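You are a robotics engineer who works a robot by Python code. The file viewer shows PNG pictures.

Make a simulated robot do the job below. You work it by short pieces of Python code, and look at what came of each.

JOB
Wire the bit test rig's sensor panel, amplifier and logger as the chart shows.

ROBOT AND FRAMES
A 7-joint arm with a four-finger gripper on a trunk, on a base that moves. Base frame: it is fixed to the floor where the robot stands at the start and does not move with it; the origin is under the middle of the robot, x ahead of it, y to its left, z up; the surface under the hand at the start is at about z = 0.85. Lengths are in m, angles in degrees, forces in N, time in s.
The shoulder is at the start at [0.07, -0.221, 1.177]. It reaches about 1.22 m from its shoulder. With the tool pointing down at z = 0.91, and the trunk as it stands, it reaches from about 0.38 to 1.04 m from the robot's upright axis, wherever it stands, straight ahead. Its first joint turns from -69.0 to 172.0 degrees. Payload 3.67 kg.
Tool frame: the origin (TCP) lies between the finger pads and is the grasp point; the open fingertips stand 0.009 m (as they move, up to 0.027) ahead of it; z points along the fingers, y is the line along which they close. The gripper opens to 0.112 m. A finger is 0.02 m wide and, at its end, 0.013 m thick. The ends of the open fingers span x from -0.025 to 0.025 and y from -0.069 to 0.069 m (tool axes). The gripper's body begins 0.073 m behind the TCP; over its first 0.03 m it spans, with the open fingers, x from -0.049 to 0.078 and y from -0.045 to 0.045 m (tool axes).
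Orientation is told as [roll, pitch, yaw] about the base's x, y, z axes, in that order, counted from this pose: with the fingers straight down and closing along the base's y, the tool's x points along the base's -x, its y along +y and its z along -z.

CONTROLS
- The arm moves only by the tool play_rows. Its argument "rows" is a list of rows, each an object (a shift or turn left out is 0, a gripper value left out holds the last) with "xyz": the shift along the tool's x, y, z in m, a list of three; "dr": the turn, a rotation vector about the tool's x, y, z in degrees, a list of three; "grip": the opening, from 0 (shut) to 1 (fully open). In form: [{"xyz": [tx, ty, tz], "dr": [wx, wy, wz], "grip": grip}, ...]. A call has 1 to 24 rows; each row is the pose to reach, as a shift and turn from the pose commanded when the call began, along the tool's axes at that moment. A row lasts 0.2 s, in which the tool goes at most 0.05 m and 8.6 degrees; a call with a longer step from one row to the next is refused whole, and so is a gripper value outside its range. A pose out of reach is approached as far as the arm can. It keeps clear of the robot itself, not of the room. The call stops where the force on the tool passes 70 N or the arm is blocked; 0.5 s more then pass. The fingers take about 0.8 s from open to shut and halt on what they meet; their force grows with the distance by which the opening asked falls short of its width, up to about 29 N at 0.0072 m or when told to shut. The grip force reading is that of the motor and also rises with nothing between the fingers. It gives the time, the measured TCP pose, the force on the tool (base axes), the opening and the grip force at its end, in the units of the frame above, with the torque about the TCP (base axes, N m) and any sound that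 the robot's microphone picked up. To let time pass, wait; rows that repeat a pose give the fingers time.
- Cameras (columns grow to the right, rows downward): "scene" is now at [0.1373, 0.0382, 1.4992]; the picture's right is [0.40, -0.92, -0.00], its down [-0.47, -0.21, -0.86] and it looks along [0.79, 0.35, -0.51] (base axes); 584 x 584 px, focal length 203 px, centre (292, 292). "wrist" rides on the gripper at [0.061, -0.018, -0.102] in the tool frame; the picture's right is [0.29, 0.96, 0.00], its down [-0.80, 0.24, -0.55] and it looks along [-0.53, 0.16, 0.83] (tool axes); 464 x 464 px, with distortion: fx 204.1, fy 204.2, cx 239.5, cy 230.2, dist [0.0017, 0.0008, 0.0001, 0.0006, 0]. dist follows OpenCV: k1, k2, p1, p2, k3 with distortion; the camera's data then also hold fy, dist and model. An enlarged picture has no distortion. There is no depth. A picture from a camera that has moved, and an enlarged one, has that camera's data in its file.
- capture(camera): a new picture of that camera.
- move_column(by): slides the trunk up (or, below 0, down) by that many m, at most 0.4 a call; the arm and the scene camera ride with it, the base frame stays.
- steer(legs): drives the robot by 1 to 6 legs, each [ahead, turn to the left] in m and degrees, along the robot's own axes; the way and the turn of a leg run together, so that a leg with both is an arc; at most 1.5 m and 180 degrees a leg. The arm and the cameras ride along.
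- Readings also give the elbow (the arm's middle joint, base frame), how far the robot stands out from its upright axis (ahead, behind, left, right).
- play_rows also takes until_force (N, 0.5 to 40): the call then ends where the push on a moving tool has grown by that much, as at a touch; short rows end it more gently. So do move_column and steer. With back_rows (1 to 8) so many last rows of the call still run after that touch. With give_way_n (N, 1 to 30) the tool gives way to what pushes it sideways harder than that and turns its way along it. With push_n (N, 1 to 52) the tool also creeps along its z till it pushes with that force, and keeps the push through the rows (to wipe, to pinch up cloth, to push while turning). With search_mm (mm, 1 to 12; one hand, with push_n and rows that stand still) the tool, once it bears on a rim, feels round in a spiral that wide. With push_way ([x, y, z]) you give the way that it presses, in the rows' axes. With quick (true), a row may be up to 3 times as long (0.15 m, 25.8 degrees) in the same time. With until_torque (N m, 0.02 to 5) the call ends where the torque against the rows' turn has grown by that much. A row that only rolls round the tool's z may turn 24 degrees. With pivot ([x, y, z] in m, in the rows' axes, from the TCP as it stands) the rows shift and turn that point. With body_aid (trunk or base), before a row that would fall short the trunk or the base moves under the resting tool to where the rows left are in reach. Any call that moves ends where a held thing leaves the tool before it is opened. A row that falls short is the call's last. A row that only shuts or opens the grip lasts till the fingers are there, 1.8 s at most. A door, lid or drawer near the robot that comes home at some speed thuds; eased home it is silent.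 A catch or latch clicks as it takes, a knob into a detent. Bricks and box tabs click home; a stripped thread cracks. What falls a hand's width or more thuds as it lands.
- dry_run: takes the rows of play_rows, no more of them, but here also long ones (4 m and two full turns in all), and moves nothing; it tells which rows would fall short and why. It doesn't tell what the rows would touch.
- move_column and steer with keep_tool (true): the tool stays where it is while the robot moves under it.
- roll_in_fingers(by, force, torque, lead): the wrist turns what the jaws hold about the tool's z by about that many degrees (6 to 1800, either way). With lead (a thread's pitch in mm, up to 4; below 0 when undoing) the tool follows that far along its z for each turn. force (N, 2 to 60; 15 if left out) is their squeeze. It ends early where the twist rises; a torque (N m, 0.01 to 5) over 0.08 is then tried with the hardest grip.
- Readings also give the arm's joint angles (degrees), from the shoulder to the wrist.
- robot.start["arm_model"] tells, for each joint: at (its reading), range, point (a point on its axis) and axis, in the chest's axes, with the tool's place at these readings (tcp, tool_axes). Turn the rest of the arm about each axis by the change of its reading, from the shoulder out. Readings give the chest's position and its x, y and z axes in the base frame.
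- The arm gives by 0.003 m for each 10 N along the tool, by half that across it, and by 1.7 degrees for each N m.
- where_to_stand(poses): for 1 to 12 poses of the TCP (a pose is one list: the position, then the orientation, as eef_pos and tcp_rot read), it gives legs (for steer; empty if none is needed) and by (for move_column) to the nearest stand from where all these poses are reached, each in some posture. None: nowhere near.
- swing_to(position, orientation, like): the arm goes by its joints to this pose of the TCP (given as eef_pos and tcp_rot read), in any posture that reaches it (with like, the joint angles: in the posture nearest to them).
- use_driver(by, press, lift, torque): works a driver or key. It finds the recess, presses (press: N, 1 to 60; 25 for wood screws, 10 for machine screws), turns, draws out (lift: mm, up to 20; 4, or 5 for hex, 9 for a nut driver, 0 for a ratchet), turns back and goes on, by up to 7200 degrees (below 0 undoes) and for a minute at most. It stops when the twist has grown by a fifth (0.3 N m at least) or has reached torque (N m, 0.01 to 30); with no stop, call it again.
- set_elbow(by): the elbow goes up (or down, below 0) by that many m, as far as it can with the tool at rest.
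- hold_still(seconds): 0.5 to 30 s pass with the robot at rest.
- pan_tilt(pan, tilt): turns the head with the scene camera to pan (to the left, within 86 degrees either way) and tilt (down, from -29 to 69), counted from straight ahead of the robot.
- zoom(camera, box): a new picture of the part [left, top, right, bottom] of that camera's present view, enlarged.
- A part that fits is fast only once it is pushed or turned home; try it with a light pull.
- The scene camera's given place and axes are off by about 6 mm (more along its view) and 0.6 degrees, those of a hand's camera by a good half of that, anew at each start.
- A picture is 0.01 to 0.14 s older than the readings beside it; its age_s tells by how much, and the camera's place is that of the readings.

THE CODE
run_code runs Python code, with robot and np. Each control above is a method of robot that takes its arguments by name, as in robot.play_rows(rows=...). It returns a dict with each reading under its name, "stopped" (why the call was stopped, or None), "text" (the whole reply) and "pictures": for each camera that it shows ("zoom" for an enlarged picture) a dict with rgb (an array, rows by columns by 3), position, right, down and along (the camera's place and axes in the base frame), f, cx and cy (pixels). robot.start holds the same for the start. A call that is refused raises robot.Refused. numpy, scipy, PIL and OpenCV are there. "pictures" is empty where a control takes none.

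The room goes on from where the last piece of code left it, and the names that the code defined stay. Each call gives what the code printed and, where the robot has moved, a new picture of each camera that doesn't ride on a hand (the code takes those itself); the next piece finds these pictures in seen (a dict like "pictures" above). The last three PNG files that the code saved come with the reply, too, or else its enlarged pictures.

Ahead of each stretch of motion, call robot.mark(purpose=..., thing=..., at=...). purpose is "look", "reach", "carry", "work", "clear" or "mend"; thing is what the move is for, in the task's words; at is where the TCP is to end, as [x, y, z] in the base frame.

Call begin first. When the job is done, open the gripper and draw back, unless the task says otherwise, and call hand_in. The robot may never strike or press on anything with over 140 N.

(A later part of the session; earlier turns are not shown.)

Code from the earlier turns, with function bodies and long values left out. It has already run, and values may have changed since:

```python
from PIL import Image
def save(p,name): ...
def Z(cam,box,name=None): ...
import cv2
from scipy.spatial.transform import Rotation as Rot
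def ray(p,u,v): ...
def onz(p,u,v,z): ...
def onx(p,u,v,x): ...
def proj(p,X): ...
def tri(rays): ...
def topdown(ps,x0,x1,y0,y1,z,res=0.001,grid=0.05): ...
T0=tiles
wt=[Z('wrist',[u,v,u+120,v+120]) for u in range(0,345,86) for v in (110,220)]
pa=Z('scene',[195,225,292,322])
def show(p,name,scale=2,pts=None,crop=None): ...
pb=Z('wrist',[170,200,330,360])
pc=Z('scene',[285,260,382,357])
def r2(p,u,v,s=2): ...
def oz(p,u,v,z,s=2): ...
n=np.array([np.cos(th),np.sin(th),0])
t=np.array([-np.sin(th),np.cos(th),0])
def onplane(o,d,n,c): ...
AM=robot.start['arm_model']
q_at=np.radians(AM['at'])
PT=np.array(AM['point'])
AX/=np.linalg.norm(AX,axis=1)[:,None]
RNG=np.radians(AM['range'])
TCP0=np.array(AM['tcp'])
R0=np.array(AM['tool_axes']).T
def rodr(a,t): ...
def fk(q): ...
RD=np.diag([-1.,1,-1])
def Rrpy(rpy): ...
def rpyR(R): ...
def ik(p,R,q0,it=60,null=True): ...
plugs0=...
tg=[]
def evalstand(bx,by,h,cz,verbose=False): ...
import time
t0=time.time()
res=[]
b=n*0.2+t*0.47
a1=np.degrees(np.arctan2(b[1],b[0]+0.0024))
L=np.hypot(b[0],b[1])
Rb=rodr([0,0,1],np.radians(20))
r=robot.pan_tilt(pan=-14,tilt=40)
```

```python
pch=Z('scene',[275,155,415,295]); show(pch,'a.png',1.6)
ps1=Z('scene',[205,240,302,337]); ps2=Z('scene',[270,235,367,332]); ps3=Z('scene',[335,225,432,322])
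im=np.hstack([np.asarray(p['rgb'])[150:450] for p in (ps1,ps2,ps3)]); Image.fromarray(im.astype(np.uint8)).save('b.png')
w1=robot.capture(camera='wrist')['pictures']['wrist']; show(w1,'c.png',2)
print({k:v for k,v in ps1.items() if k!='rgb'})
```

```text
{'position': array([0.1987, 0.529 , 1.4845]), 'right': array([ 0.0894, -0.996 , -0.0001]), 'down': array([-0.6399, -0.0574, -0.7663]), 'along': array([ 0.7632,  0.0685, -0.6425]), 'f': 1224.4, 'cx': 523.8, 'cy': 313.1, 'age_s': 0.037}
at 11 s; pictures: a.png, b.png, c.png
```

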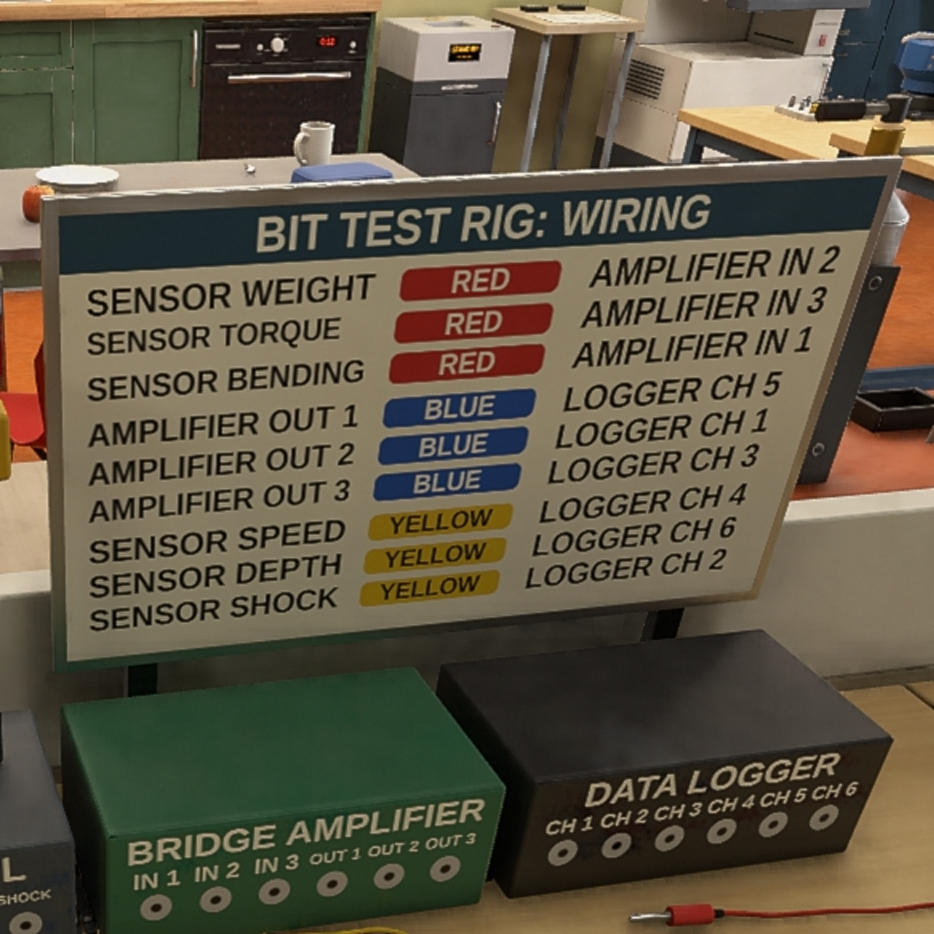

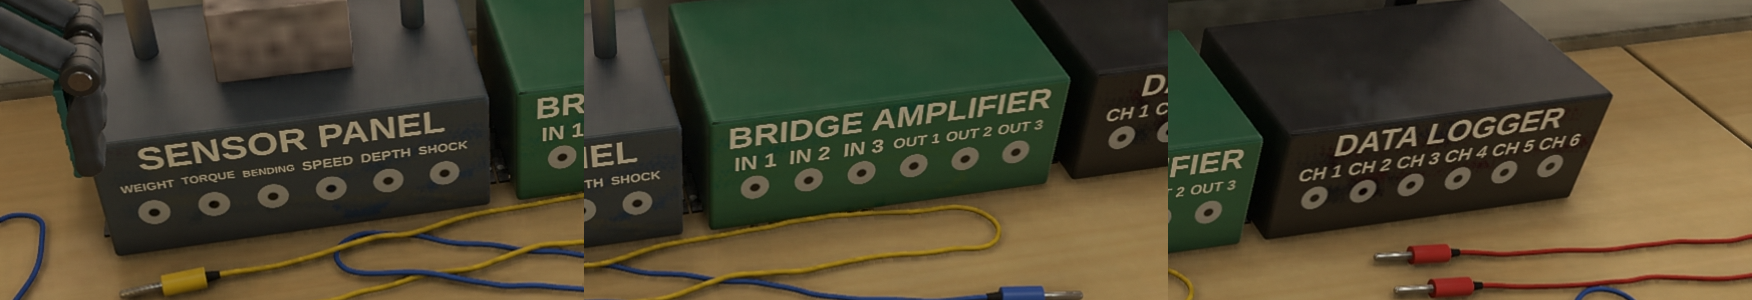

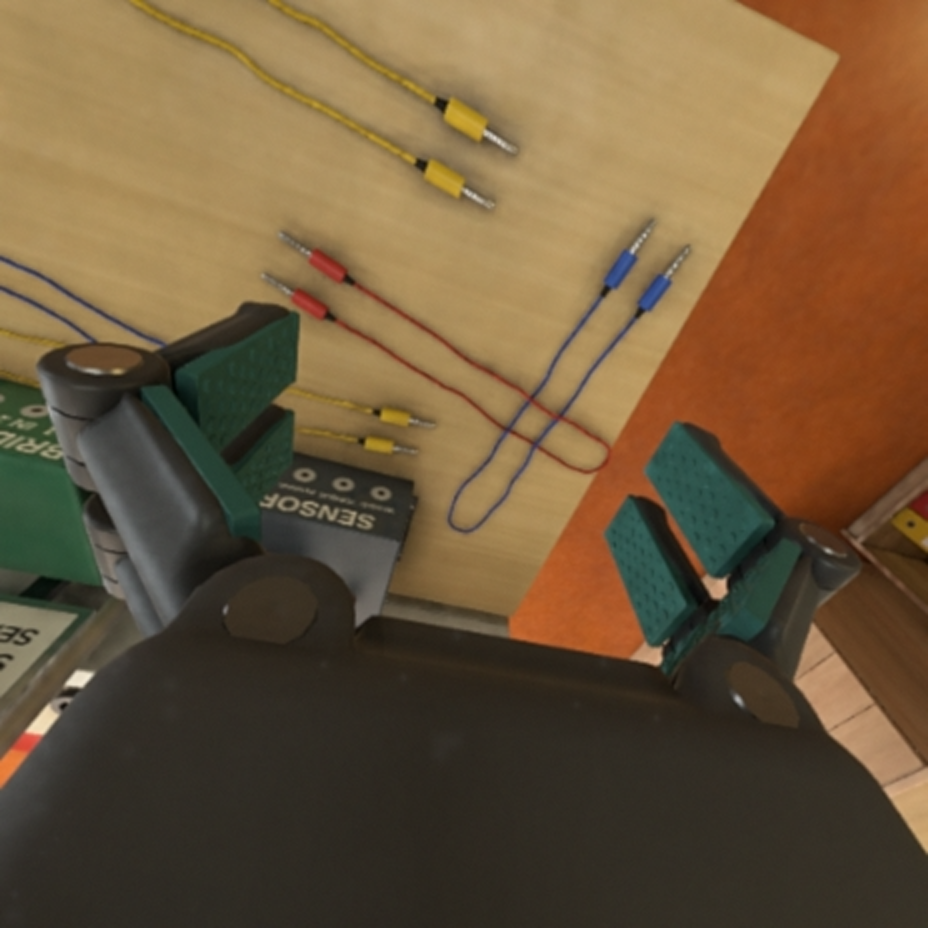

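```python
from scipy.optimize import least_squares, minimize
from scipy import ndimage as ndi
SN=['WEIGHT','TORQUE','BENDING','SPEED','DEPTH','SHOCK','IN1','IN2','IN3','OUT1','OUT2','OUT3','CH1','CH2','CH3','CH4','CH5','CH6']
CAL={'scene':np.zeros(6),'wrist':np.zeros(6)}
def Z(cam,box,name=None):
    z=robot.zoom(camera=cam,box=[float(b) for b in box]); p=dict(z['pictures']['zoom']); p['cam']=cam; p['rgb']=np.asarray(p['rgb']).astype(np.uint8)
    if name: save(p,name)
    return p
for p in T0+[pa,pc,ps1,ps2,ps3,pch]: p['cam']='scene'
for p in wt+[pb]: p['cam']='wrist'
def corr(p,cal=None):
    c=(CAL[p['cam']] if cal is None else cal)
    Rg=np.stack([p['right'],p['down'],p['along']],1); U,_,Vt=np.linalg.svd(Rg); Rg=U@Vt
    R=Rg@Rot.from_rotvec(c[3:]).as_matrix()
    q=dict(p); q['position']=np.array(p['position'])+Rg@c[:3]; q['right'],q['down'],q['along']=R.T
    q['cx']=p['cx']-0.5; q['cy']=p['cy']-0.5
    return q
RIG=dict(th=np.radians(17.1),u=1.051,z=0.8868,v=[0.5746,0.2704,-0.0335],pitch=0.0425)
def nt(th): return np.array([np.cos(th),np.sin(th),0]),np.array([-np.sin(th),np.cos(th),0])
def sock(name,G=None):
    G=G or RIG; i=SN.index(name); n_,t_=nt(G['th'])
    return n_*G['u']+t_*(G['v'][i//6]-G['pitch']*(i%6))+[0,0,G['z']]
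def findring(p,X,half=0.021,res=0.0002,dbg=False):
    q=corr(p); n_,t_=nt(RIG['th'])
    for itn in range(2):
        s=np.arange(-half,half,res); Gd=X[None,None]-t_*s[None,:,None]-np.array([0,0,1])*s[:,None,None]
        uv=proj(q,Gd).astype(np.float32); H,W=p['rgb'].shape[:2]
        c=proj(q,X)
        if not(0<c[0]<W and 0<c[1]<H): return None
        g=cv2.remap(np.asarray(p['rgb']).astype(np.uint8),uv[...,0],uv[...,1],cv2.INTER_LINEAR).min(2).astype(np.float32)
        g=cv2.GaussianBlur(g,(0,0),1.5)
        lo,hi=np.percentile(g,25),np.percentile(g,92)
        if hi-lo<25: return None
        m=ndi.binary_fill_holes(g>(lo+hi)/2); lab,N=ndi.label(ndi.binary_opening(m,iterations=5))
        best=None
        for k in range(1,N+1):
            ii,jj=np.nonzero(lab==k); r=np.sqrt(len(ii)/np.pi)*res
            if 0.009<r<0.014:
                ev=np.linalg.eigvalsh(np.cov(ii,jj)); 
                best=(ii.mean(),jj.mean(),r,np.sqrt(ev[0]/ev[1]), len(ii)/(4*np.pi*np.sqrt(ev[0]*ev[1])))
        if best is None: return None
        X=X-t_*(best[1]*res-half)-np.array([0,0,1])*(best[0]*res-half)
    if best[3]<0.9 or best[4]<0.99: return None
    return proj(q,X),best[2],X
def meta(p): return {k:v for k,v in p.items() if k!='rgb'}
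SOBS=[]
def addsock(pics,tag,names=SN):
    out=[]
    for nme in names:
        for p in pics:
            f=findring(p,sock(nme))
            if f: SOBS.append((tag,meta(p),nme,f[0])); out.append((nme,round(f[1]*1000,1),np.round((f[2]-sock(nme))*1000,1).tolist())); break
    return out
def zoomat(cam,X,size,base=None):
    if base is None: base=robot.capture(camera=cam)['pictures'][cam]
    base=dict(base); base['cam']=cam; W=np.asarray(base['rgb']).shape[1]
    u,v=proj(corr(base),X); size=max(size,W/6)
    l=np.clip(u-size/2,0,W-size); t_=np.clip(v-size/2,0,W-size)
    return Z(cam,[l,t_,l+size,t_+size])
print(addsock([pa,pc]+T0,'s0')); print(addsock([pb]+wt,'w0')); print(addsock([ps1,ps2,ps3],'s1'))
wt1=[Z('wrist',[u,v,u+100,v+100]) for u,v in [(130,190),(0,160),(180,30),(120,90),(270,90),(160,170)]]
print(addsock(wt1,'w1'))
```

```text
[('WEIGHT', np.float64(11.3), [0.1, -0.5, 0.5]), ('TORQUE', np.float64(11.3), [0.2, -0.6, 0.3]), ('BENDING', np.float64(11.3), [0.2, -0.7, 0.2]), ('SPEED', np.float64(11.3), [0.2, -0.7, 0.1]), ('DEPTH', np.float64(11.4), [0.2, -0.8, -0.1]), ('SHOCK', np.float64(11.4), [0.3, -0.9, -0.2]), ('IN1', np.float64(11.2), [0.1, -0.2, -0.5]), ('IN2', np.float64(11.3), [0.1, -0.3, -0.7]), ('IN3', np.float64(11.3), [0.1, -0.3, -0.8]), ('OUT1', np.float64(11.3), [0.1, -0.3, -0.9]), ('OUT2', np.float64(11.3), [0.1, -0.3, -1.0]), ('OUT3', np.float64(11.3), [0.1, -0.3, -1.2]), ('CH1', np.float64(11.2), [-0.1, 0.3, -1.5]), ('CH2', np.float64(11.3), [-0.1, 0.3, -1.7]), ('CH3', np.float64(11.3), [-0.1, 0.4, -1.8]), ('CH4', np.float64(11.3), [-0.2, 0.5, -2.0])]
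[('OUT1', np.float64(11.3), [-4.4, 14.2, 1.7]), ('OUT2', np.float64(11.3), [-4.4, 14.2, 2.4]), ('OUT3', np.float64(11.2), [-4.4, 14.4, 3.1]), ('CH1', np.float64(11.2), [-4.8, 15.7, 4.5]), ('CH2', np.float64(11.2), [-5.0, 16.2, 5.0])]
[('WEIGHT', np.float64(11.4), [0.1, -0.5, -5.7]), ('TORQUE', np.float64(11.5), [0.3, -1.1, -5.8]), ('BENDING', np.float64(11.5), [0.5, -1.5, -5.8]), ('SPEED', np.float64(11.5), [0.6, -2.0, -6.0]), ('DEPTH', np.float64(11.5), [0.8, -2.5, -6.0]), ('SHOCK', np.float64(11.5), [0.9, -2.9, -6.0]), ('IN1', np.float64(11.4), [0.9, -3.0, -6.2]), ('IN2', np.float64(11.4), [1.1, -3.5, -6.2]), ('IN3', np.float64(11.4), [1.2, -3.8, -6.3]), ('OUT1', np.float64(11.5), [1.3, -4.2, -6.4]), ('OUT2', np.float64(11.4), [1.4, -4.6, -6.4]), ('OUT3', np.float64(11.4), [1.5, -4.9, -6.5]), ('CH1', np.float64(11.4), [1.6, -5.1, -6.7]), ('CH2', np.float64(11.4), [1.7, -5.5, -6.8]), ('CH3', np.float64(11.4), [1.8, -5.8, -6.9]), ('CH4', np.float64(11.4), [1.9, -6.1, -6.9]), ('CH5', np.float64(11.4), [2.0, -6.4, -6.9]), ('CH6', np.float64(11.4), [2.0, -6.6, -7.0])]
[('WEIGHT', np.float64(11.4), [-2.6, 8.5, -7.6]), ('TORQUE', np.float64(11.4), [-2.4, 7.9, -6.5]), ('BENDING', np.float64(11.4), [-2.3, 7.5, -5.5])]
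at 11 s; pictures: 045_zoom.png, 046_zoom.png, 047_zoom.png
```

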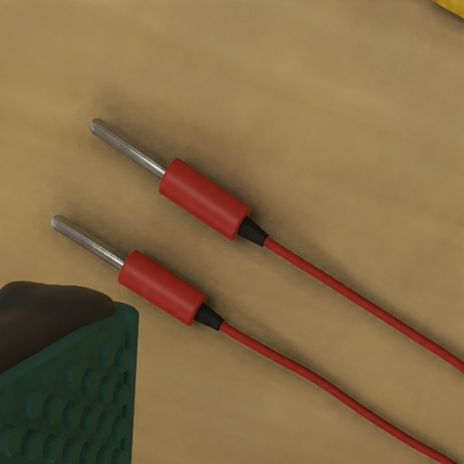

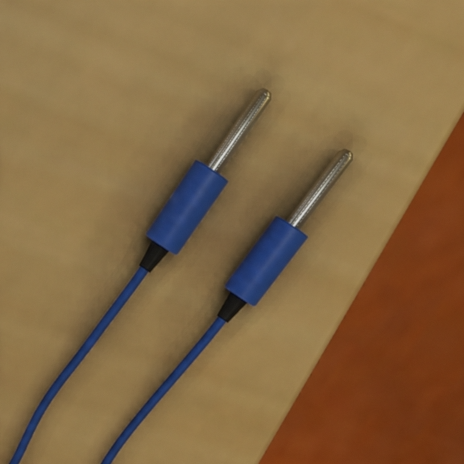

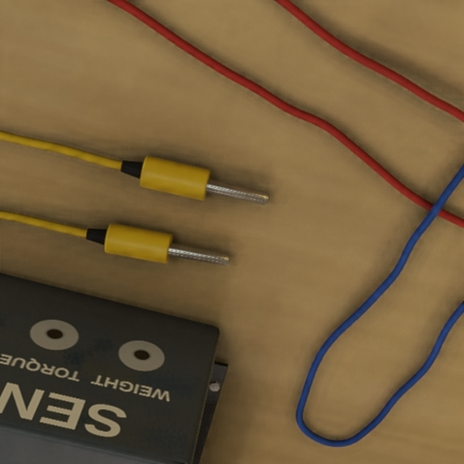

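```python
def nopic(): Image.fromarray(np.zeros((2,2,3),np.uint8)).save('n.png')
PL=dict(z=0.8575,r=0.0075,L=0.030)
def cmask(rgb,col):
    f=cv2.GaussianBlur(np.asarray(rgb).astype(np.float32),(0,0),0.8); R,G,B=f[...,0],f[...,1],f[...,2]
    if col=='R': return ((R-G)/(R+8)>0.40)&((G-B)/(R+8)<0.16)&(R>35)
    if col=='B': return ((B-R)/(B+8)>0.15)&((B-G)/(B+8)>0.12)&(B>25)
    if col=='Y': return ((R-B)/(R+4)>0.67)&(G/(R+1)>0.62)&(R>45)
ANG=np.linspace(0,2*np.pi,48,endpoint=False); DIRS=np.stack([np.cos(ANG),np.sin(ANG)],1)
def cylpts(C,a,r,L):
    e1=np.cross(a,[0.01,0.02,1]); e1/=np.linalg.norm(e1); e2=np.cross(a,e1)
    ring=r*(DIRS[:,:1]*e1+DIRS[:,1:]*e2); return np.vstack([C+a*L/2+ring,C-a*L/2+ring])
def sdist(q,C,a,r,L,pts):
    uv=proj(q,cylpts(C,a,r,L)); e=proj(q,np.array([C-a*L/2,C+a*L/2])); d=e[1]-e[0]; ph=np.arctan2(d[1],d[0])
    A=np.linspace(0,2*np.pi,72,endpoint=False)+ph; Dd=np.stack([np.cos(A),np.sin(A)],1)
    from scipy.spatial import ConvexHull
    eq=ConvexHull(uv).equations
    s=(pts@eq[:,:2].T+eq[:,2]).max(1)
    return s*np.linalg.norm(C-q['position'])/q['f']*1000*abs(((C-q['position'])@q['along'])/np.linalg.norm(C-q['position']))
def axis(yaw,pitch=0): 
    y,p_=np.radians([yaw,pitch]); return np.array([np.cos(y)*np.cos(p_),np.sin(y)*np.cos(p_),np.sin(p_)])
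def blob(p,col,C,maxd=0.02,N=60,border=False):
    q=corr(p); c=proj(q,C); H,W=p['rgb'].shape[:2]
    zc=(C-q['position'])@q['along']
    if zc<0.02 or not(0<c[0]<W and 0<c[1]<H): return None
    pxm=q['f']/zc; m=cmask(p['rgb'],col).astype(np.uint8)
    m=cv2.morphologyEx(m,cv2.MORPH_CLOSE,np.ones((3,3),np.uint8))
    k=max(3,int(0.0065*pxm)|1); ker=cv2.getStructuringElement(cv2.MORPH_ELLIPSE,(k,k))
    mo=cv2.morphologyEx(m,cv2.MORPH_OPEN,ker); lab,Nn=ndi.label(mo)
    if not Nn: return None
    cs=np.array(ndi.center_of_mass(mo,lab,range(1,Nn+1)))[:,::-1]; d=np.linalg.norm(cs-c,axis=1); j=d.argmin()
    if d[j]>maxd*pxm: return None
    k2=max(3,int(0.003*pxm)|1); mm=cv2.dilate((lab==j+1).astype(np.uint8),np.ones((k2,k2),np.uint8))&m
    if not border and (mm[0].any() or mm[-1].any() or mm[:,0].any() or mm[:,-1].any()): return None
    up=cv2.resize(cv2.GaussianBlur(mm.astype(np.float32),(0,0),0.7),None,fx=3,fy=3,interpolation=cv2.INTER_LINEAR)>0.46
    cn=max(cv2.findContours(up.astype(np.uint8),cv2.RETR_EXTERNAL,cv2.CHAIN_APPROX_NONE)[0],key=len)[:,0].astype(float)
    cn=(cn+0.5)/3-0.5
    return cn[np.linspace(0,len(cn)-1,N).astype(int)],cs[j]
def fitlying(p,col,xya,maxd=0.02):
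    C=np.array([xya[0],xya[1],PL['z']]); b=blob(p,col,C,maxd)
    if b is None: return None
    q=corr(p); C=onz(q,*b[1],PL['z'])
    f=lambda x: sdist(q,np.array([x[0]/1000,x[1]/1000,PL['z']]),axis(x[2]),PL['r'],PL['L'],b[0])
    s=least_squares(f,[C[0]*1000,C[1]*1000,xya[2]],loss='soft_l1',f_scale=0.4)
    return np.array([s.x[0]/1000,s.x[1]/1000,s.x[2]]),float(np.sqrt(np.mean(s.fun**2))),b[0]
P={'B1a':(0.509,0.965,186),'B1b':(0.513,0.924,186),'R1a':(0.699,0.708,-91),'R1b':(0.658,0.708,-91),'Y1a':(0.545,0.758,99),'Y1b':(0.504,0.753,99),'Y2a':(0.80,0.832,111),'Y2b':(0.758,0.83,111),
'B2a':(0.857,0.369,-88),'B2b':(0.818,0.369,-88),'R2a':(0.781,0.282,86),'R2b':(0.736,0.294,86),'Y3a':(0.855,0.195,77),'Y3b':(0.815,0.20,77),'B3a':(0.67,0.252,147),'B3b':(0.648,0.221,147),'R3a':(0.988,0.183,99),'R3b':(0.95,0.176,99)}
P={k:np.array(v,float) for k,v in P.items()}
POBS=[]
def addplugs(pics,tag,names,rmsmax=0.8):
    for k in names:
        best=None
        for p in pics:
            f=fitlying(p,k[0],P[k])
            if f and (best is None or f[1]<best[0][1]): best=(f,p)
        if best:
            f,p=best; print(tag,k,f[0],round(f[1],2))
            if f[1]<rmsmax: POBS.append((tag,meta(p),k,f[2]))
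sb=robot.capture(camera='scene')['pictures']['scene']
T1=[zoomat('scene',np.r_[(P[k+'a'][:2]+P[k+'b'][:2])/2,0.857],98,sb) for k in ('B1','R1','Y1','Y2','B2','R2','Y3','B3','R3')]
addplugs(T0+[pc],'s0',P); addplugs(wt+[pb],'w0',P); addplugs(T1,'s1',P); addplugs(wt1,'w1',P)
nopic()
```

```text
s0 B1a [  0.5079   0.9605 182.7786] 1.05
s0 B1b [  0.5127   0.9205 183.4697] 1.11
s0 R1a [  0.6968   0.7064 -92.762 ] 1.64
s0 R1b [  0.6566   0.7089 -90.929 ] 1.78
s0 Y1a [ 0.5415  0.7572 97.9905] 1.49
s0 Y1b [ 0.502   0.7505 97.9869] 1.51
s0 Y2a [  0.7961   0.8278 113.4555] 0.92
s0 Y2b [  0.7538   0.8249 109.2774] 1.06
s0 B2a [  0.8527   0.3665 -79.4877] 0.84
s0 B2b [  0.8155   0.3671 -87.2325] 0.99
s0 R2a [ 0.7779  0.2815 87.6639] 0.85
s0 R2b [ 0.7336  0.2949 87.8127] 0.89
s0 Y3a [ 0.8505  0.1945 78.7826] 0.72
s0 Y3b [ 0.8114  0.1996 78.0837] 0.76
s0 B3a [  0.6679   0.2504 142.0247] 0.79
s0 B3b [  0.6467   0.2194 147.1614] 0.96
s0 R3a [  0.9851   0.1825 102.0287] 0.6
s0 R3b [ 0.946   0.1749 99.1963] 0.54
w0 R1a [  0.6898   0.7177 -87.6242] 2.18
w0 B2a [  0.857    0.3664 -77.3942] 2.41
w0 B2b [  0.8158   0.3598 -94.2002] 2.49
w0 R2a [ 0.7812  0.2944 86.381 ] 0.93
w0 R2b [ 0.7365  0.3064 87.4193] 0.95
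w0 Y3a [ 0.8561  0.2091 79.2886] 0.68
w0 Y3b [ 0.8168  0.2134 78.8078] 0.71
w0 B3a [  0.6709   0.262  143.6341] 0.42
w0 B3b [  0.651    0.2304 148.2703] 0.37
w0 R3a [  0.9911   0.2003 101.2955] 0.67
w0 R3b [  0.9521   0.1919 101.3776] 0.51
s1 B1a [  0.5007   0.9583 185.6888] 1.05
s1 B1b [  0.5049   0.9182 185.5861] 1.02
s1 R1a [  0.69     0.7025 -87.8956] 0.67
s1 R1b [  0.6498   0.7034 -89.5632] 0.62
s1 Y1a [ 0.5354  0.7536 98.9185] 0.51
s1 Y1b [ 0.4957  0.7472 99.2215] 0.51
s1 Y2a [  0.7903   0.8254 111.3122] 0.56
s1 Y2b [  0.7481   0.8231 110.9719] 0.44
s1 B2a [  0.8474   0.3645 -85.6295] 0.75
s1 B2b [  0.8097   0.3651 -92.4215] 0.6
s1 R2a [ 0.7719  0.2795 83.7215] 0.75
s1 R2b [ 0.7274  0.2923 85.5754] 0.73
s1 Y3a [ 0.8444  0.1934 76.8157] 0.64
s1 Y3b [ 0.8053  0.1986 77.6708] 0.72
s1 B3a [  0.6626   0.2497 141.9932] 1.43
s1 B3b [  0.6415   0.2191 147.3315] 1.54
s1 R3a [  0.9805   0.1809 102.1829] 1.14
s1 R3b [ 0.9413  0.1731 99.8201] 1.2
w1 B1a [  0.4983   0.962  186.6705] 0.33
w1 B1b [  0.5031   0.9225 187.0078] 0.31
w1 R1a [  0.6922   0.7116 -89.6478] 0.47
w1 R1b [  0.6523   0.7117 -89.2292] 0.47
w1 Y1a [ 0.5387  0.7596 99.7184] 3.12
w1 Y1b [  0.4994   0.7528 100.1401] 0.27
w1 Y2a [  0.7895   0.8365 113.5903] 0.36
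w1 Y2b [  0.7477   0.8333 111.768 ] 0.28
at 11 s; pictures: none, as the robot has not moved
```

```python
def overlay(p,col,C,a,pts=None,size=200,out=300):
    q=corr(p); im=np.asarray(p['rgb']).astype(np.uint8); c=proj(q,C); zc=(C-q['position'])@q['along']; w=0.045*q['f']/zc; s=out/(2*w)
    M=np.array([[s,0,out/2-s*c[0]],[0,s,out/2-s*c[1]]]); o=cv2.warpAffine(im,M,(out,out),flags=cv2.INTER_CUBIC)
    T=lambda uv:(uv@M[:,:2].T+M[:,2])
    for CC,r_,L_ in ((C,PL['r'],PL['L']),(C+a*(PL['L']/2+PIN['L']/2),PIN['r'],PIN['L'])):
        h=cv2.convexHull((T(proj(q,cylpts(CC,a,r_,L_)))*16).astype(np.int32)); cv2.polylines(o,[h],True,(0,255,0),1,cv2.LINE_AA,4)
    if pts is not None:
        for u,v in T(pts): cv2.circle(o,(int(round(u)),int(round(v))),1,(255,255,255),-1)
    return o
PIN=dict(L=0.030,r=0.003)
ims=[]
for p,k in [(T1[0],'B1a'),(T1[1],'R1a'),(T1[2],'Y1a'),(T1[7],'B3a'),(T1[8],'R3a'),(pb,'R3a'),(pb,'R2a'),(wt1[4],'B1a'),(wt1[3],'R1a'),(wt1[2],'Y1a')]:
    f=fitlying(p,k[0],P[k]); ims.append(overlay(p,k[0],np.r_[f[0][:2],PL['z']],axis(f[0][2]),f[2]))
Image.fromarray(np.vstack([np.hstack(ims[:5]),np.hstack(ims[5:])])).save('a.png')
```

```text
at 11 s; pictures: a.png
```

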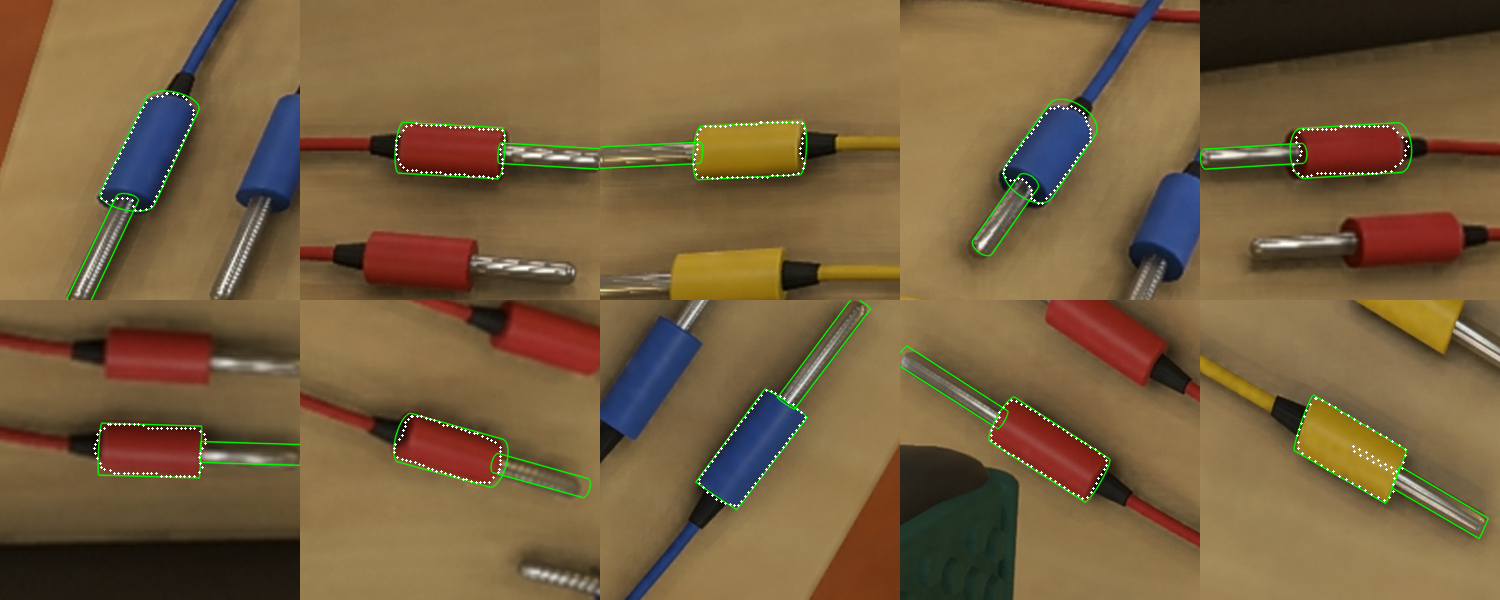

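```python
_blob=blob
def blob(p,col,C,maxd=0.02,N=60,border=False,hull=True):
    b=_blob(p,col,C,maxd,400,border)
    if b is None: return None
    pts=b[0]
    if hull:
        h=cv2.convexHull(pts.astype(np.float32))[:,0].astype(float); h=np.vstack([h,h[:1]])
        s=np.r_[0,np.cumsum(np.linalg.norm(np.diff(h,axis=0),axis=1))]; ss=np.linspace(0,s[-1],N,endpoint=False)
        pts=np.stack([np.interp(ss,s,h[:,0]),np.interp(ss,s,h[:,1])],1)
    else: pts=pts[np.linspace(0,len(pts)-1,N).astype(int)]
    return pts,b[1]
PL.update(r=0.007,z=0.857)
POBS=[]
import io,contextlib
with contextlib.redirect_stdout(io.StringIO()):
    addplugs(T0+[pc],'s0',P,0.9); addplugs(wt+[pb],'w0',P,0.9); addplugs(T1,'s1',P,0.9); addplugs(wt1,'w1',P,0.9)
# reduce every outline to the pixel of the handle's centre
PC=[]
def centrepix(m,k,pts,xya):
    q=corr(m); C=onz(q,*pts.mean(0),PL['z'])
    s=least_squares(lambda x: sdist(q,np.array([x[0]/1000,x[1]/1000,PL['z']]),axis(x[2]),PL['r']+x[3]/1000,PL['L']+2*x[3]/1000,pts),[C[0]*1000,C[1]*1000,xya[2],0],loss='soft_l1',f_scale=0.4)
    return proj(q,np.array([s.x[0]/1000,s.x[1]/1000,PL['z']])),s.x[2]
for tag,m,k,pts in POBS: PC.append((tag,m,k,centrepix(m,k,pts,P[k])[0]))
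print(len(PC))
def bundle(verbose=True,zprior=(0.857,0.01)):
    tags=sorted({o[0] for o in SOBS+PC}); ks=sorted({o[2] for o in PC})
    x0=np.r_[CAL['scene'],CAL['wrist'],RIG['th'],RIG['u'],RIG['z'],RIG['v'],RIG['pitch'],PL['z'],np.concatenate([PB.get(k,P.get(k[:3]))[:2] for k in ks]),np.zeros(6*len(tags))]
    o1=20+2*len(ks)
    pre=[]
    for kind,L_ in ((0,SOBS),(1,PC)):
        for tag,m,k,uv in L_:
            Rg=np.stack([m['right'],m['down'],m['along']],1); U,_,Vt=np.linalg.svd(Rg); Rg=U@Vt
            pre.append((kind,tags.index(tag),0 if m['cam']=='scene' else 1,SN.index(k) if kind==0 else ks.index(k),Rg,np.array(m['position']),np.array([(uv[0]-m['cx']+.5)/m['f'],(uv[1]-m['cy']+.5)/m.get('fy',m['f'])])))
    kind,ti,ci,ki=[np.array([o[j] for o in pre]) for j in range(4)]; Rg,pos,xy=[np.array([o[j] for o in pre]) for j in (4,5,6)]
    def res(x,raw=False):
        G=dict(th=x[12],u=x[13],z=x[14],v=x[15:18],pitch=x[18]); S=np.array([sock(s,G) for s in SN]); Pp=np.c_[x[20:o1].reshape(-1,2),np.full(len(ks),x[19])]
        X=np.where(kind[:,None]==0,S[np.minimum(ki,17)],Pp[np.minimum(ki,len(ks)-1)])
        c=x[:12].reshape(2,6)[ci]+x[o1:].reshape(-1,6)[ti]
        Xc=np.einsum('nji,nj->ni',Rg,X-pos)-c[:,:3]; Xc=Rot.from_rotvec(c[:,3:]).inv().apply(Xc)
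        e=(Xc[:,:2]-xy*Xc[:,2:])*1000
        if raw: return e
        e=e/np.where(kind==0,0.15,0.4)[:,None]
        pr=np.r_[x[:3]/0.006,x[3:6]/np.radians(0.6),x[6:9]/0.0035,x[9:12]/np.radians(0.35),(x[19]-zprior[0])/zprior[1],(x[o1:].reshape(-1,6)/np.r_[[0.0003]*3,[np.radians(0.06)]*3]).ravel()]
        return np.r_[e.ravel(),pr]
    s=least_squares(res,x0,x_scale=0.001,loss='soft_l1',f_scale=2.0); x=s.x
    sd=np.sqrt(np.diag(np.linalg.inv(s.jac.T@s.jac)))
    CAL['scene']=x[:6].copy();CAL['wrist']=x[6:12].copy(); RIG.update(th=x[12],u=x[13],z=x[14],v=list(x[15:18]),pitch=x[18]); PL['z']=x[19]
    for j,k in enumerate(ks): PB[k]=x[20+2*j:22+2*j].copy()
    if verbose:
        e=res(x,True); print('rms sock',np.sqrt((e[kind==0]**2).mean()).round(2),'plug',np.sqrt((e[kind==1]**2).mean()).round(2))
        for nm,o in (('scene',0),('wrist',6)): print(nm,np.round(x[o:o+3]*1000,1),np.round(np.degrees(x[o+3:o+6]),2),'sd',np.round(sd[o:o+3]*1000,1),np.round(np.degrees(sd[o+3:o+6]),2))
        print('th %.2f'%np.degrees(x[12]),'u,z,v,pitch,plugz',x[13:20],'sd',np.round(sd[13:20]*1000,1))
PB={}
bundle()
for k in PB: P[k][:2]=PB[k]
print(PB)
```

```text
47
rms sock 0.04 plug 0.26
scene [-2.4 -2.5  6.5] [-0.1  -0.48 -0.65] sd [1.6 2.8 2.2] [0.1  0.07 0.06]
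wrist [-0.4 -3.3 -2.4] [ 0.05 -0.24  0.26] sd [1.6 2.2 2.7] [0.12 0.09 0.08]
th 18.02 u,z,v,pitch,plugz [ 1.0476  0.8898  0.5627  0.2626 -0.0374  0.042   0.8592] sd [2.2 3.1 1.6 1.6 1.7 0.1 3. ]
{'B1a': array([0.4969, 0.9579]), 'B1b': array([0.5016, 0.9184]), 'B2a': array([0.8498, 0.3753]), 'B2b': array([0.8125, 0.3752]), 'B3a': array([0.6676, 0.2585]), 'B3b': array([0.6472, 0.2274]), 'R1a': array([0.6882, 0.7075]), 'R1b': array([0.6485, 0.7078]), 'R2a': array([0.7768, 0.2898]), 'R2b': array([0.7323, 0.3019]), 'R3a': array([0.9849, 0.1952]), 'R3b': array([0.9462, 0.187 ]), 'Y1a': array([0.5351, 0.7566]), 'Y1b': array([0.496 , 0.7499]), 'Y2a': array([0.7856, 0.8313]), 'Y2b': array([0.744 , 0.8283]), 'Y3a': array([0.8506, 0.2048]), 'Y3b': array([0.8115, 0.2094])}
at 11 s; pictures: none, as the robot has not moved
```

```python
from scipy.spatial.transform import Slerp
LAST={'r':r}
def pose(r=None):
    r=r or LAST['r']; return np.array(r['eef_pos'],float),Rrpy(r['tcp_rot'])
def brief(r):
    print('t',r['clock'],'pos',r['eef_pos'],'rot',r['tcp_rot'],'F',r['ft_force'],'T',r['ft_torque'],'open',r['opening'],'gf',r['gripper_force'],'q',r['joint angles'],'stopped',r['stopped'])
    known=('clock','eef_pos','tcp_rot','ft_force','ft_torque','opening','gripper_force','joint angles','elbow','trunk travel','robot x, y','stands out','chest ','head pan')
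    for l in r['text'].split('\n'):
        if not l.startswith(known): print('   |',l)
def torows(seq):
    p0,R0_=pose(); rows=[]
    for p,R,g in seq:
        d={'xyz':[float(v) for v in R0_.T@(p-p0)],'dr':[float(v) for v in np.degrees(Rot.from_matrix(R0_.T@R).as_rotvec())]}
        if g is not None: d['grip']=float(np.clip(g/0.112,0,1))
        rows.append(d)
    return rows
def play(seq,**kw):
    r=robot.play_rows(rows=torows(seq),**kw); LAST['r']=r; brief(r); return r
def Ryaw(yaw,roll=0,pitch=0):
    # roll: about the plug's axis; pitch: about the closing line
    return rodr([0,0,1],np.radians(yaw))@rodr([0,1,0],np.radians(pitch))@rodr([1,0,0],np.radians(roll))@RD
def yrp(R):
    y,p_,r_=Rot.from_matrix(R@RD.T).as_euler('ZYX',degrees=True); return np.array([y,r_,p_])
def sm(x): x=np.clip(x,0,1); return x*x*(3-2*x)
def curve(pts,blend=0.04,N=400):
    # polyline with rounded corners
    pts=[np.array(p,float) for p in pts]; out=[pts[0]]
    for i in range(1,len(pts)-1):
        a,b,c=pts[i-1:i+2]; la,lc=np.linalg.norm(b-a),np.linalg.norm(c-b)
        A=b+(a-b)*min(blend/la,0.5); C=b+(c-b)*min(blend/lc,0.5)
        for s in np.linspace(0,1,15): out.append((1-s)**2*A+2*s*(1-s)*b+s*s*C)
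    out.append(pts[-1]); out=np.array(out); s=np.r_[0,np.cumsum(np.linalg.norm(np.diff(out,axis=0),axis=1)+1e-9)]
    ss=np.linspace(0,s[-1],N); return np.stack([np.interp(ss,s,out[:,j]) for j in range(3)],1),ss
def plan(via,ang,grip=None,rot=(0.0,0.0),gr=(0.1,0.7),vmax=0.042,wmax=8.2,blend=0.05,yaw0=None,v0=0.012):
    # via: points after the present one; ang: final yaw, roll, pitch; rot: way (m) kept free of turning at the start and the end
    p0,R0_=pose(); a0=yrp(R0_)
    if yaw0 is not None: a0[0]+=360*round((yaw0-a0[0])/360)
    ang=np.array(list(ang)+[0]*(3-len(ang)),float)
    X,ss=curve([p0]+list(via),blend); Lt=ss[-1]
    w=np.clip((ss-rot[0])/(Lt-rot[0]-rot[1]),0,1); w=0.6*w+0.4*sm(w)
    A=a0+(ang-a0)*w[:,None]
    dist=np.minimum(ss,Lt-ss); vlim=np.minimum(vmax,np.sqrt(v0**2*0.5+2*0.011*dist))
    dt=np.maximum(np.diff(ss)/((vlim[1:]+vlim[:-1])/2),np.linalg.norm(np.diff(A,axis=0),axis=1)/wmax)
    T=np.r_[0,np.cumsum(dt)]; n_=int(np.ceil(T[-1])); seq=[]
    g0=LAST.get('g',0.112)
    for k in range(1,n_+1):
        tt=T[-1]*k/n_; p=np.array([np.interp(tt,T,X[:,j]) for j in range(3)]); a=[np.interp(tt,T,A[:,j]) for j in range(3)]
        g=None
        if grip is not None and k/n_>=gr[0]: g=grip
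        seq.append((p,Ryaw(*a),g))
    return seq
def run(seq,check=True,**kw):
    parts=[seq] if len(seq)<=24 else [seq[:len(seq)//2],seq[len(seq)//2:]]
    for s in parts:
        if check:
            d=robot.dry_run(rows=torows(s)); print('dry:',d['text'][:300].replace('\n',' / '))
            if check=='only': return
        r=play(s,**kw)
        if r['stopped']: break
    return r
for k in P:
    fs=[fitlying(p,k[0],P[k],0.008) for p in T1]; fs=[f for f in fs if f]
    if fs: f=min(fs,key=lambda f:f[1]); P[k][2]=f[0][2]
print({k:np.round(v,3).tolist() for k,v in P.items()})
OFF=0.016
def grasp_pt(k,z): return np.r_[P[k][:2],z]-axis(P[k][2])*OFF
ZG=0.881
tgt=grasp_pt('B2a',ZG+0.05)
seq=plan([tgt+[-0.02,0.04,0.05],tgt],[P['B2a'][2]],grip=0.027)
print(len(seq)); run(seq,check='only')
```

```text
{'B1a': [0.497, 0.958, 186.64], 'B1b': [0.502, 0.918, 186.422], 'R1a': [0.688, 0.707, -89.142], 'R1b': [0.649, 0.708, -89.769], 'Y1a': [0.535, 0.757, 99.804], 'Y1b': [0.496, 0.75, 99.491], 'Y2a': [0.786, 0.831, 109.972], 'Y2b': [0.744, 0.828, 107.924], 'B2a': [0.85, 0.375, -82.898], 'B2b': [0.813, 0.375, -89.943], 'R2a': [0.777, 0.29, 86.509], 'R2b': [0.732, 0.302, 87.679], 'Y3a': [0.851, 0.205, 79.059], 'Y3b': [0.812, 0.209, 78.533], 'B3a': [0.668, 0.258, 142.57], 'B3b': [0.647, 0.227, 147.85], 'R3a': [0.985, 0.195, 100.939], 'R3b': [0.946, 0.187, 101.268]}
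17
dry: every row is in reach
at 11 s; pictures: scene
```

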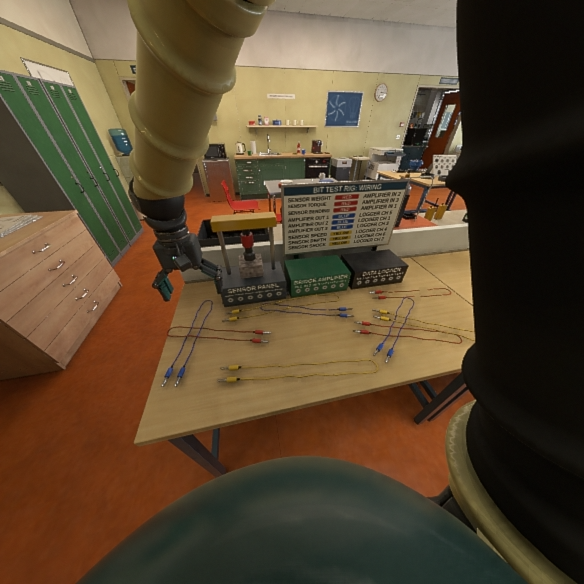

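```python
def mark(purpose,thing,at): robot.mark(purpose=purpose,thing=thing,at=[float(v) for v in at])
def cap(cam):
    p=dict(robot.capture(camera=cam)['pictures'][cam]); p['cam']=cam; p['rgb']=np.asarray(p['rgb']).astype(np.uint8); return p
mark('reach','blue lead, first plug',grasp_pt('B2a',ZG))
r=run(seq,check=False)
w=cap('wrist'); show(w,'a.png',2)
s=zoomat('scene',pose()[0]-[0,0,0.01],98); show(s,'b.png',1.5)
```

```text
t 14.7 pos [0.8464, 0.3909, 0.9285] rot [0.1, 0.3, -82.9] F [-0.5, -0.4, 0.1] T [-0.03, 0.0, 0.01] open 0.027 gf 0.1 q [138.4, 3.8, -13.3, 107.7, 12.0, -31.4, 79.2] stopped None
   | joints allow a turn about the tool's z of: [120.0, -310.0]
at 15 s; pictures: scene, a.png, b.png
```

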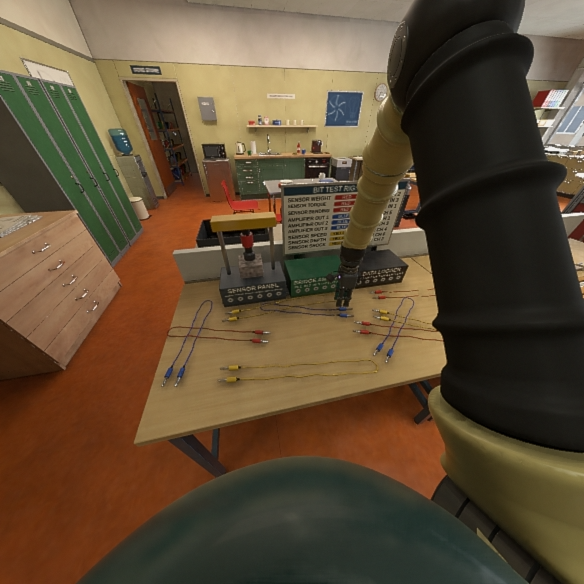

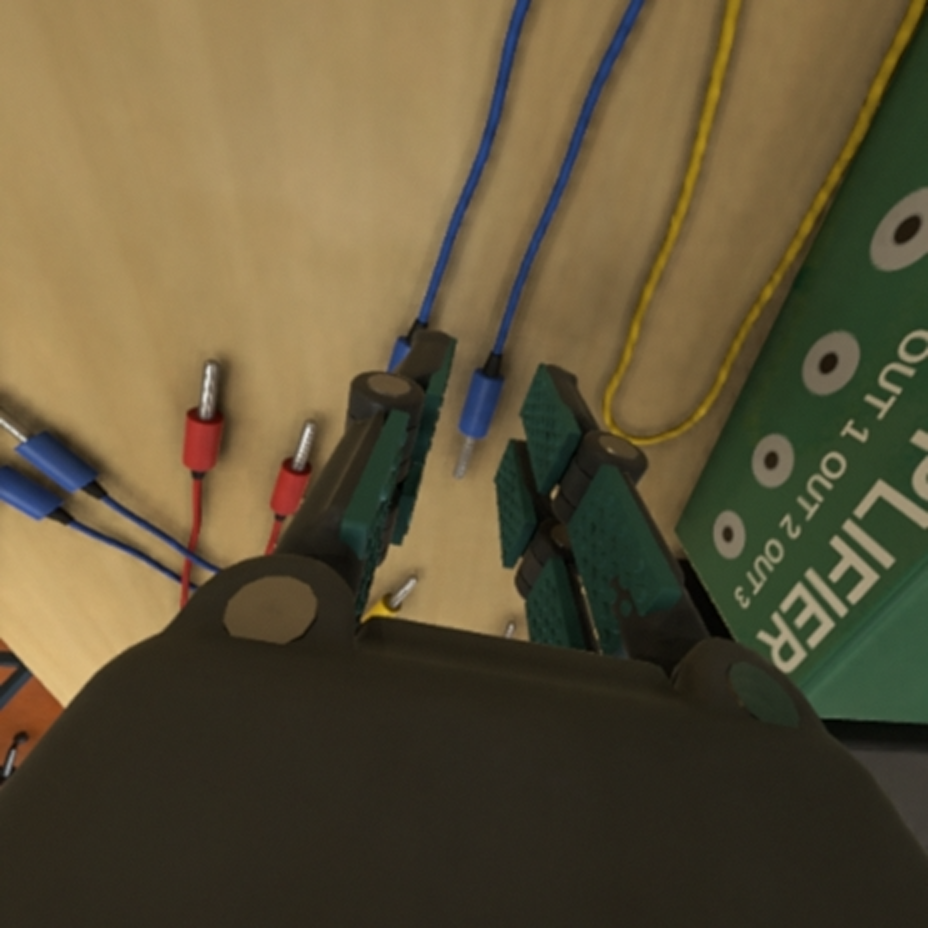

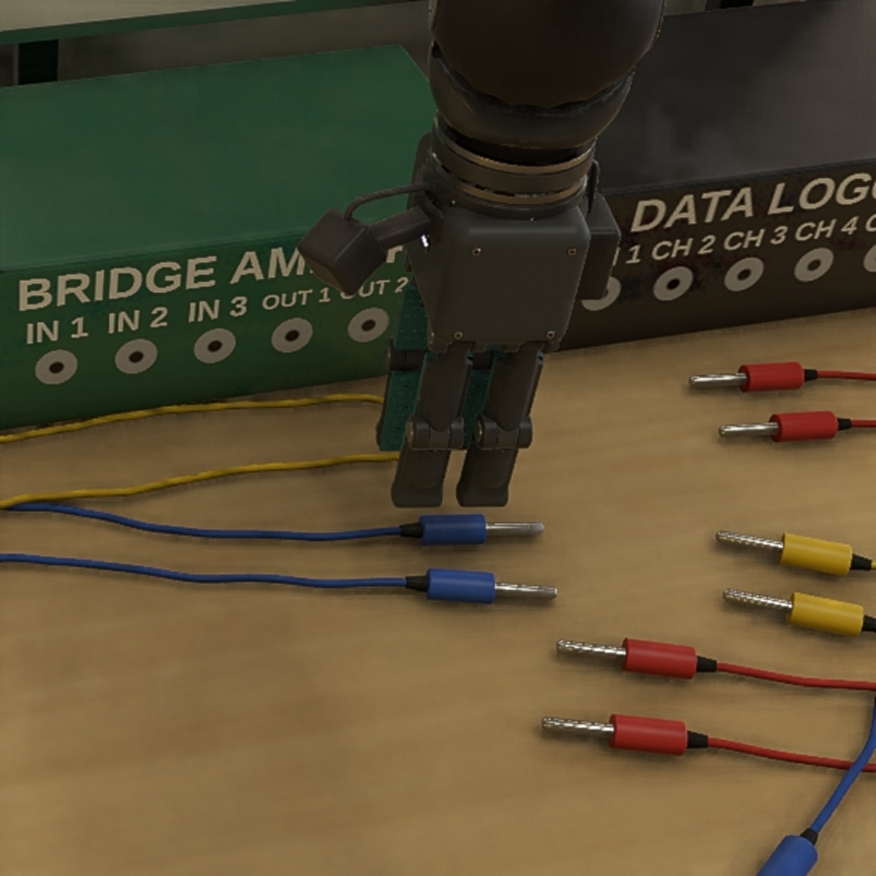

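```python
def wsock(tag,names,w=None):
    w=w or cap('wrist'); out=[]
    for nme in names:
        X=sock(nme); q=corr(w); zc=(X-q['position'])@q['along']
        if zc<0.03: continue
        c=proj(q,X)
        if not(10<c[0]<454 and 10<c[1]<454): continue
        out+=addsock([zoomat('wrist',X,max(78,0.05*204/zc),w)],tag,[nme])
    return out
def wplug(k,w=None,tag=None,xya=None,maxd=0.012,rmsmax=0.5):
    w=w or cap('wrist'); xya=P[k] if xya is None else xya
    X=np.r_[xya[:2],PL['z']]; q=corr(w); zc=(X-q['position'])@q['along']
    p=zoomat('wrist',X,max(78,0.085*204/zc),w); f=fitlying(p,k[0],xya,maxd)
    if f is None: print(k,'not found'); return None,p
    print(k,f[0],'rms',round(f[1],2))
    if tag and f[1]<rmsmax: PC.append((tag,meta(p),k,centrepix(meta(p),k,f[2],xya)[0]))
    return f,p
print(wsock('w2',['IN3','OUT1','OUT2','OUT3'],w))
for k in ('B2a','R2b','B3a'): f,p=wplug(k,w,'w2')
bundle()
f,p=wplug('B2a',w)
pz=Z('wrist',[170,150,310,290])
p0,Rt=pose(); g=LAST['r']['opening']/2
pts=[p0+Rt@np.array([x,y,z]) for x in (-0.025,-0.005,0.005,0.025) for y in (-g,g) for z in (0.027,)]
show(corr(pz),'a.png',2,pts)
s=zoomat('scene',p0-[0,0,0.01],98); show(corr(s),'b.png',2,pts+[p0+Rt@np.array([x,-g-0.013,0.027]) for x in (-0.025,-0.005,0.005,0.025)])
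```

```text
[('OUT1', np.float64(11.1), [-0.9, 2.9, 0.5]), ('OUT2', np.float64(11.1), [-0.9, 2.8, 0.6]), ('OUT3', np.float64(11.1), [-0.9, 2.7, 0.7])]
B2a [  0.8503   0.3782 -82.287 ] rms 0.37
R2b [ 0.7326  0.3059 87.4709] rms 0.51
B3a [  0.6669   0.2633 140.1579] rms 0.25
rms sock 0.04 plug 0.28
scene [-3.8 -0.9  8. ] [-0.01 -0.51 -0.69] sd [0.8 2.3 1.7] [0.09 0.07 0.06]
wrist [ 1.1 -2.8 -0.6] [ 0.01 -0.24  0.17] sd [0.7 1.5 2.1] [0.09 0.08 0.07]
th 18.08 u,z,v,pitch,plugz [ 1.0495  0.8888  0.5634  0.2633 -0.0368  0.042   0.8578] sd [0.7 2.5 1.1 1.  1.1 0.  2.5]
B2a [  0.8523   0.3772 -82.1469] rms 0.39
at 15 s; pictures: a.png, b.png
```

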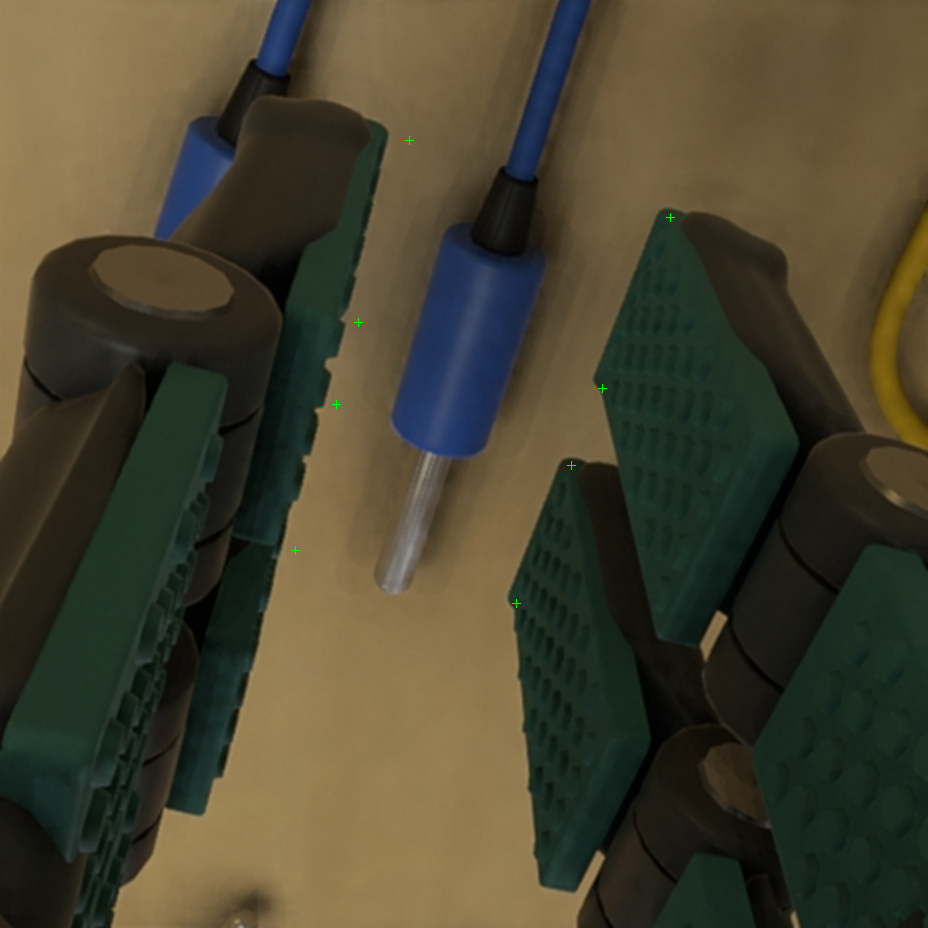

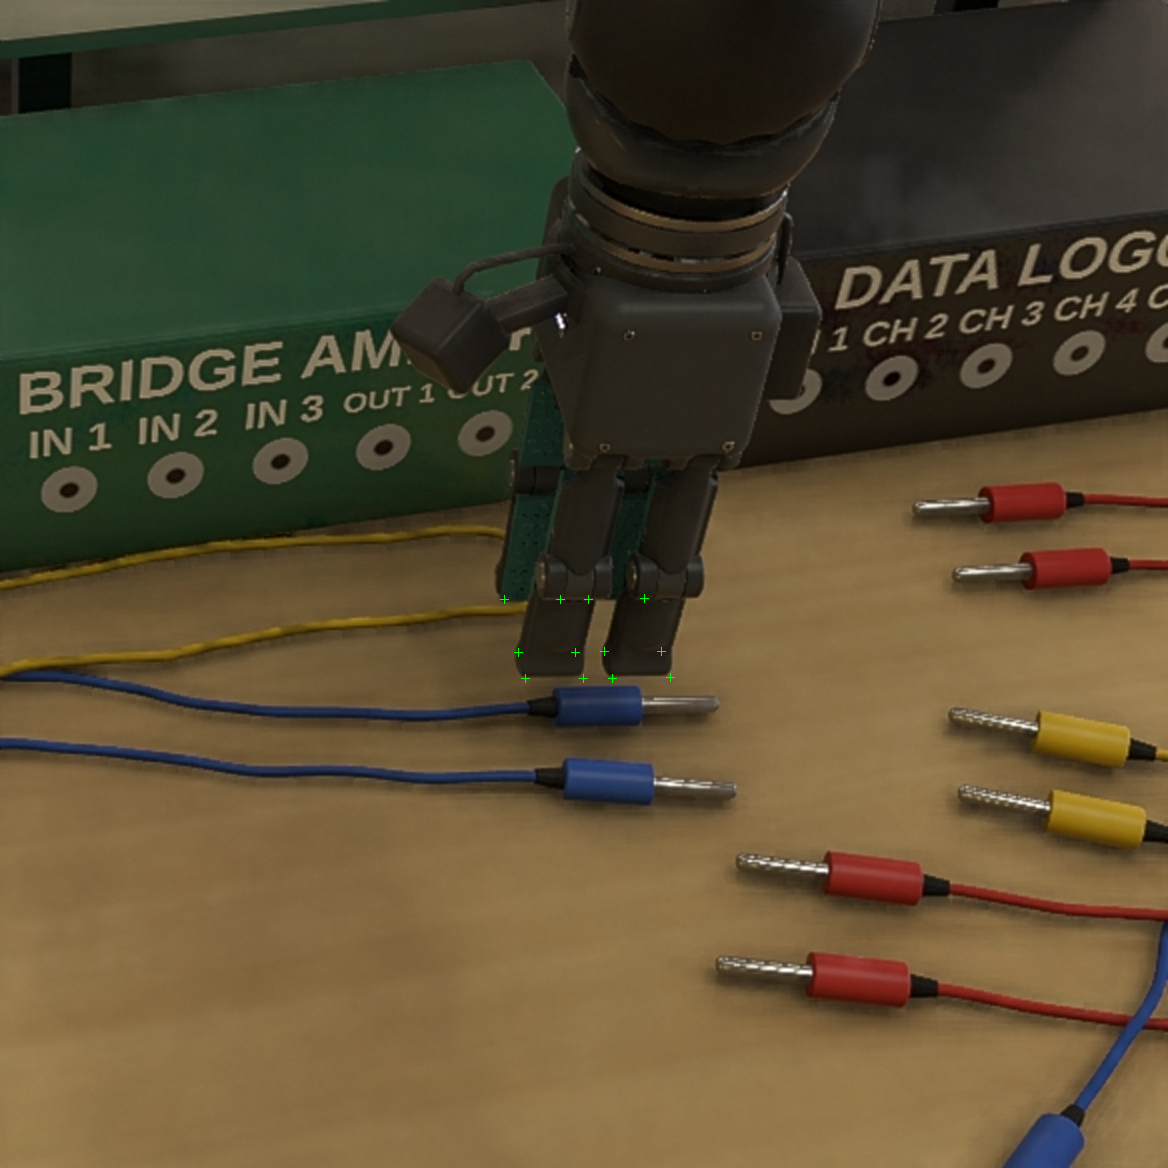

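```python
P['B2a']=f[0]+[0.0012,0,0]
ZG=0.8805
tgt=grasp_pt('B2a',ZG)
seq=plan([tgt+[0,0,0.025],tgt],[P['B2a'][2]],rot=(0,0.02),vmax=0.02,v0=0.005); print(len(seq),tgt)
r=run(seq,check=False)
w=cap('wrist'); p0,Rt=pose()
pz=Z('wrist',[170,150,310,290]); show(pz,'a.png',1.5)
s=zoomat('scene',p0-[0,0,0.01],98); show(corr(s),'b.png',1.5)
```

```text
4 [0.8513 0.393  0.8805]
t 15.9 pos [0.8521, 0.3927, 0.8805] rot [0.1, -0.2, -82.3] F [-0.4, -0.3, 0.5] T [0.03, 0.0, 0.0] open 0.027 gf 0.0 q [133.6, 4.3, -12.6, 106.2, 12.5, -28.0, 78.6] stopped None
   | joints allow a turn about the tool's z of: [130.0, -310.0]
at 16 s; pictures: scene, a.png, b.png
```

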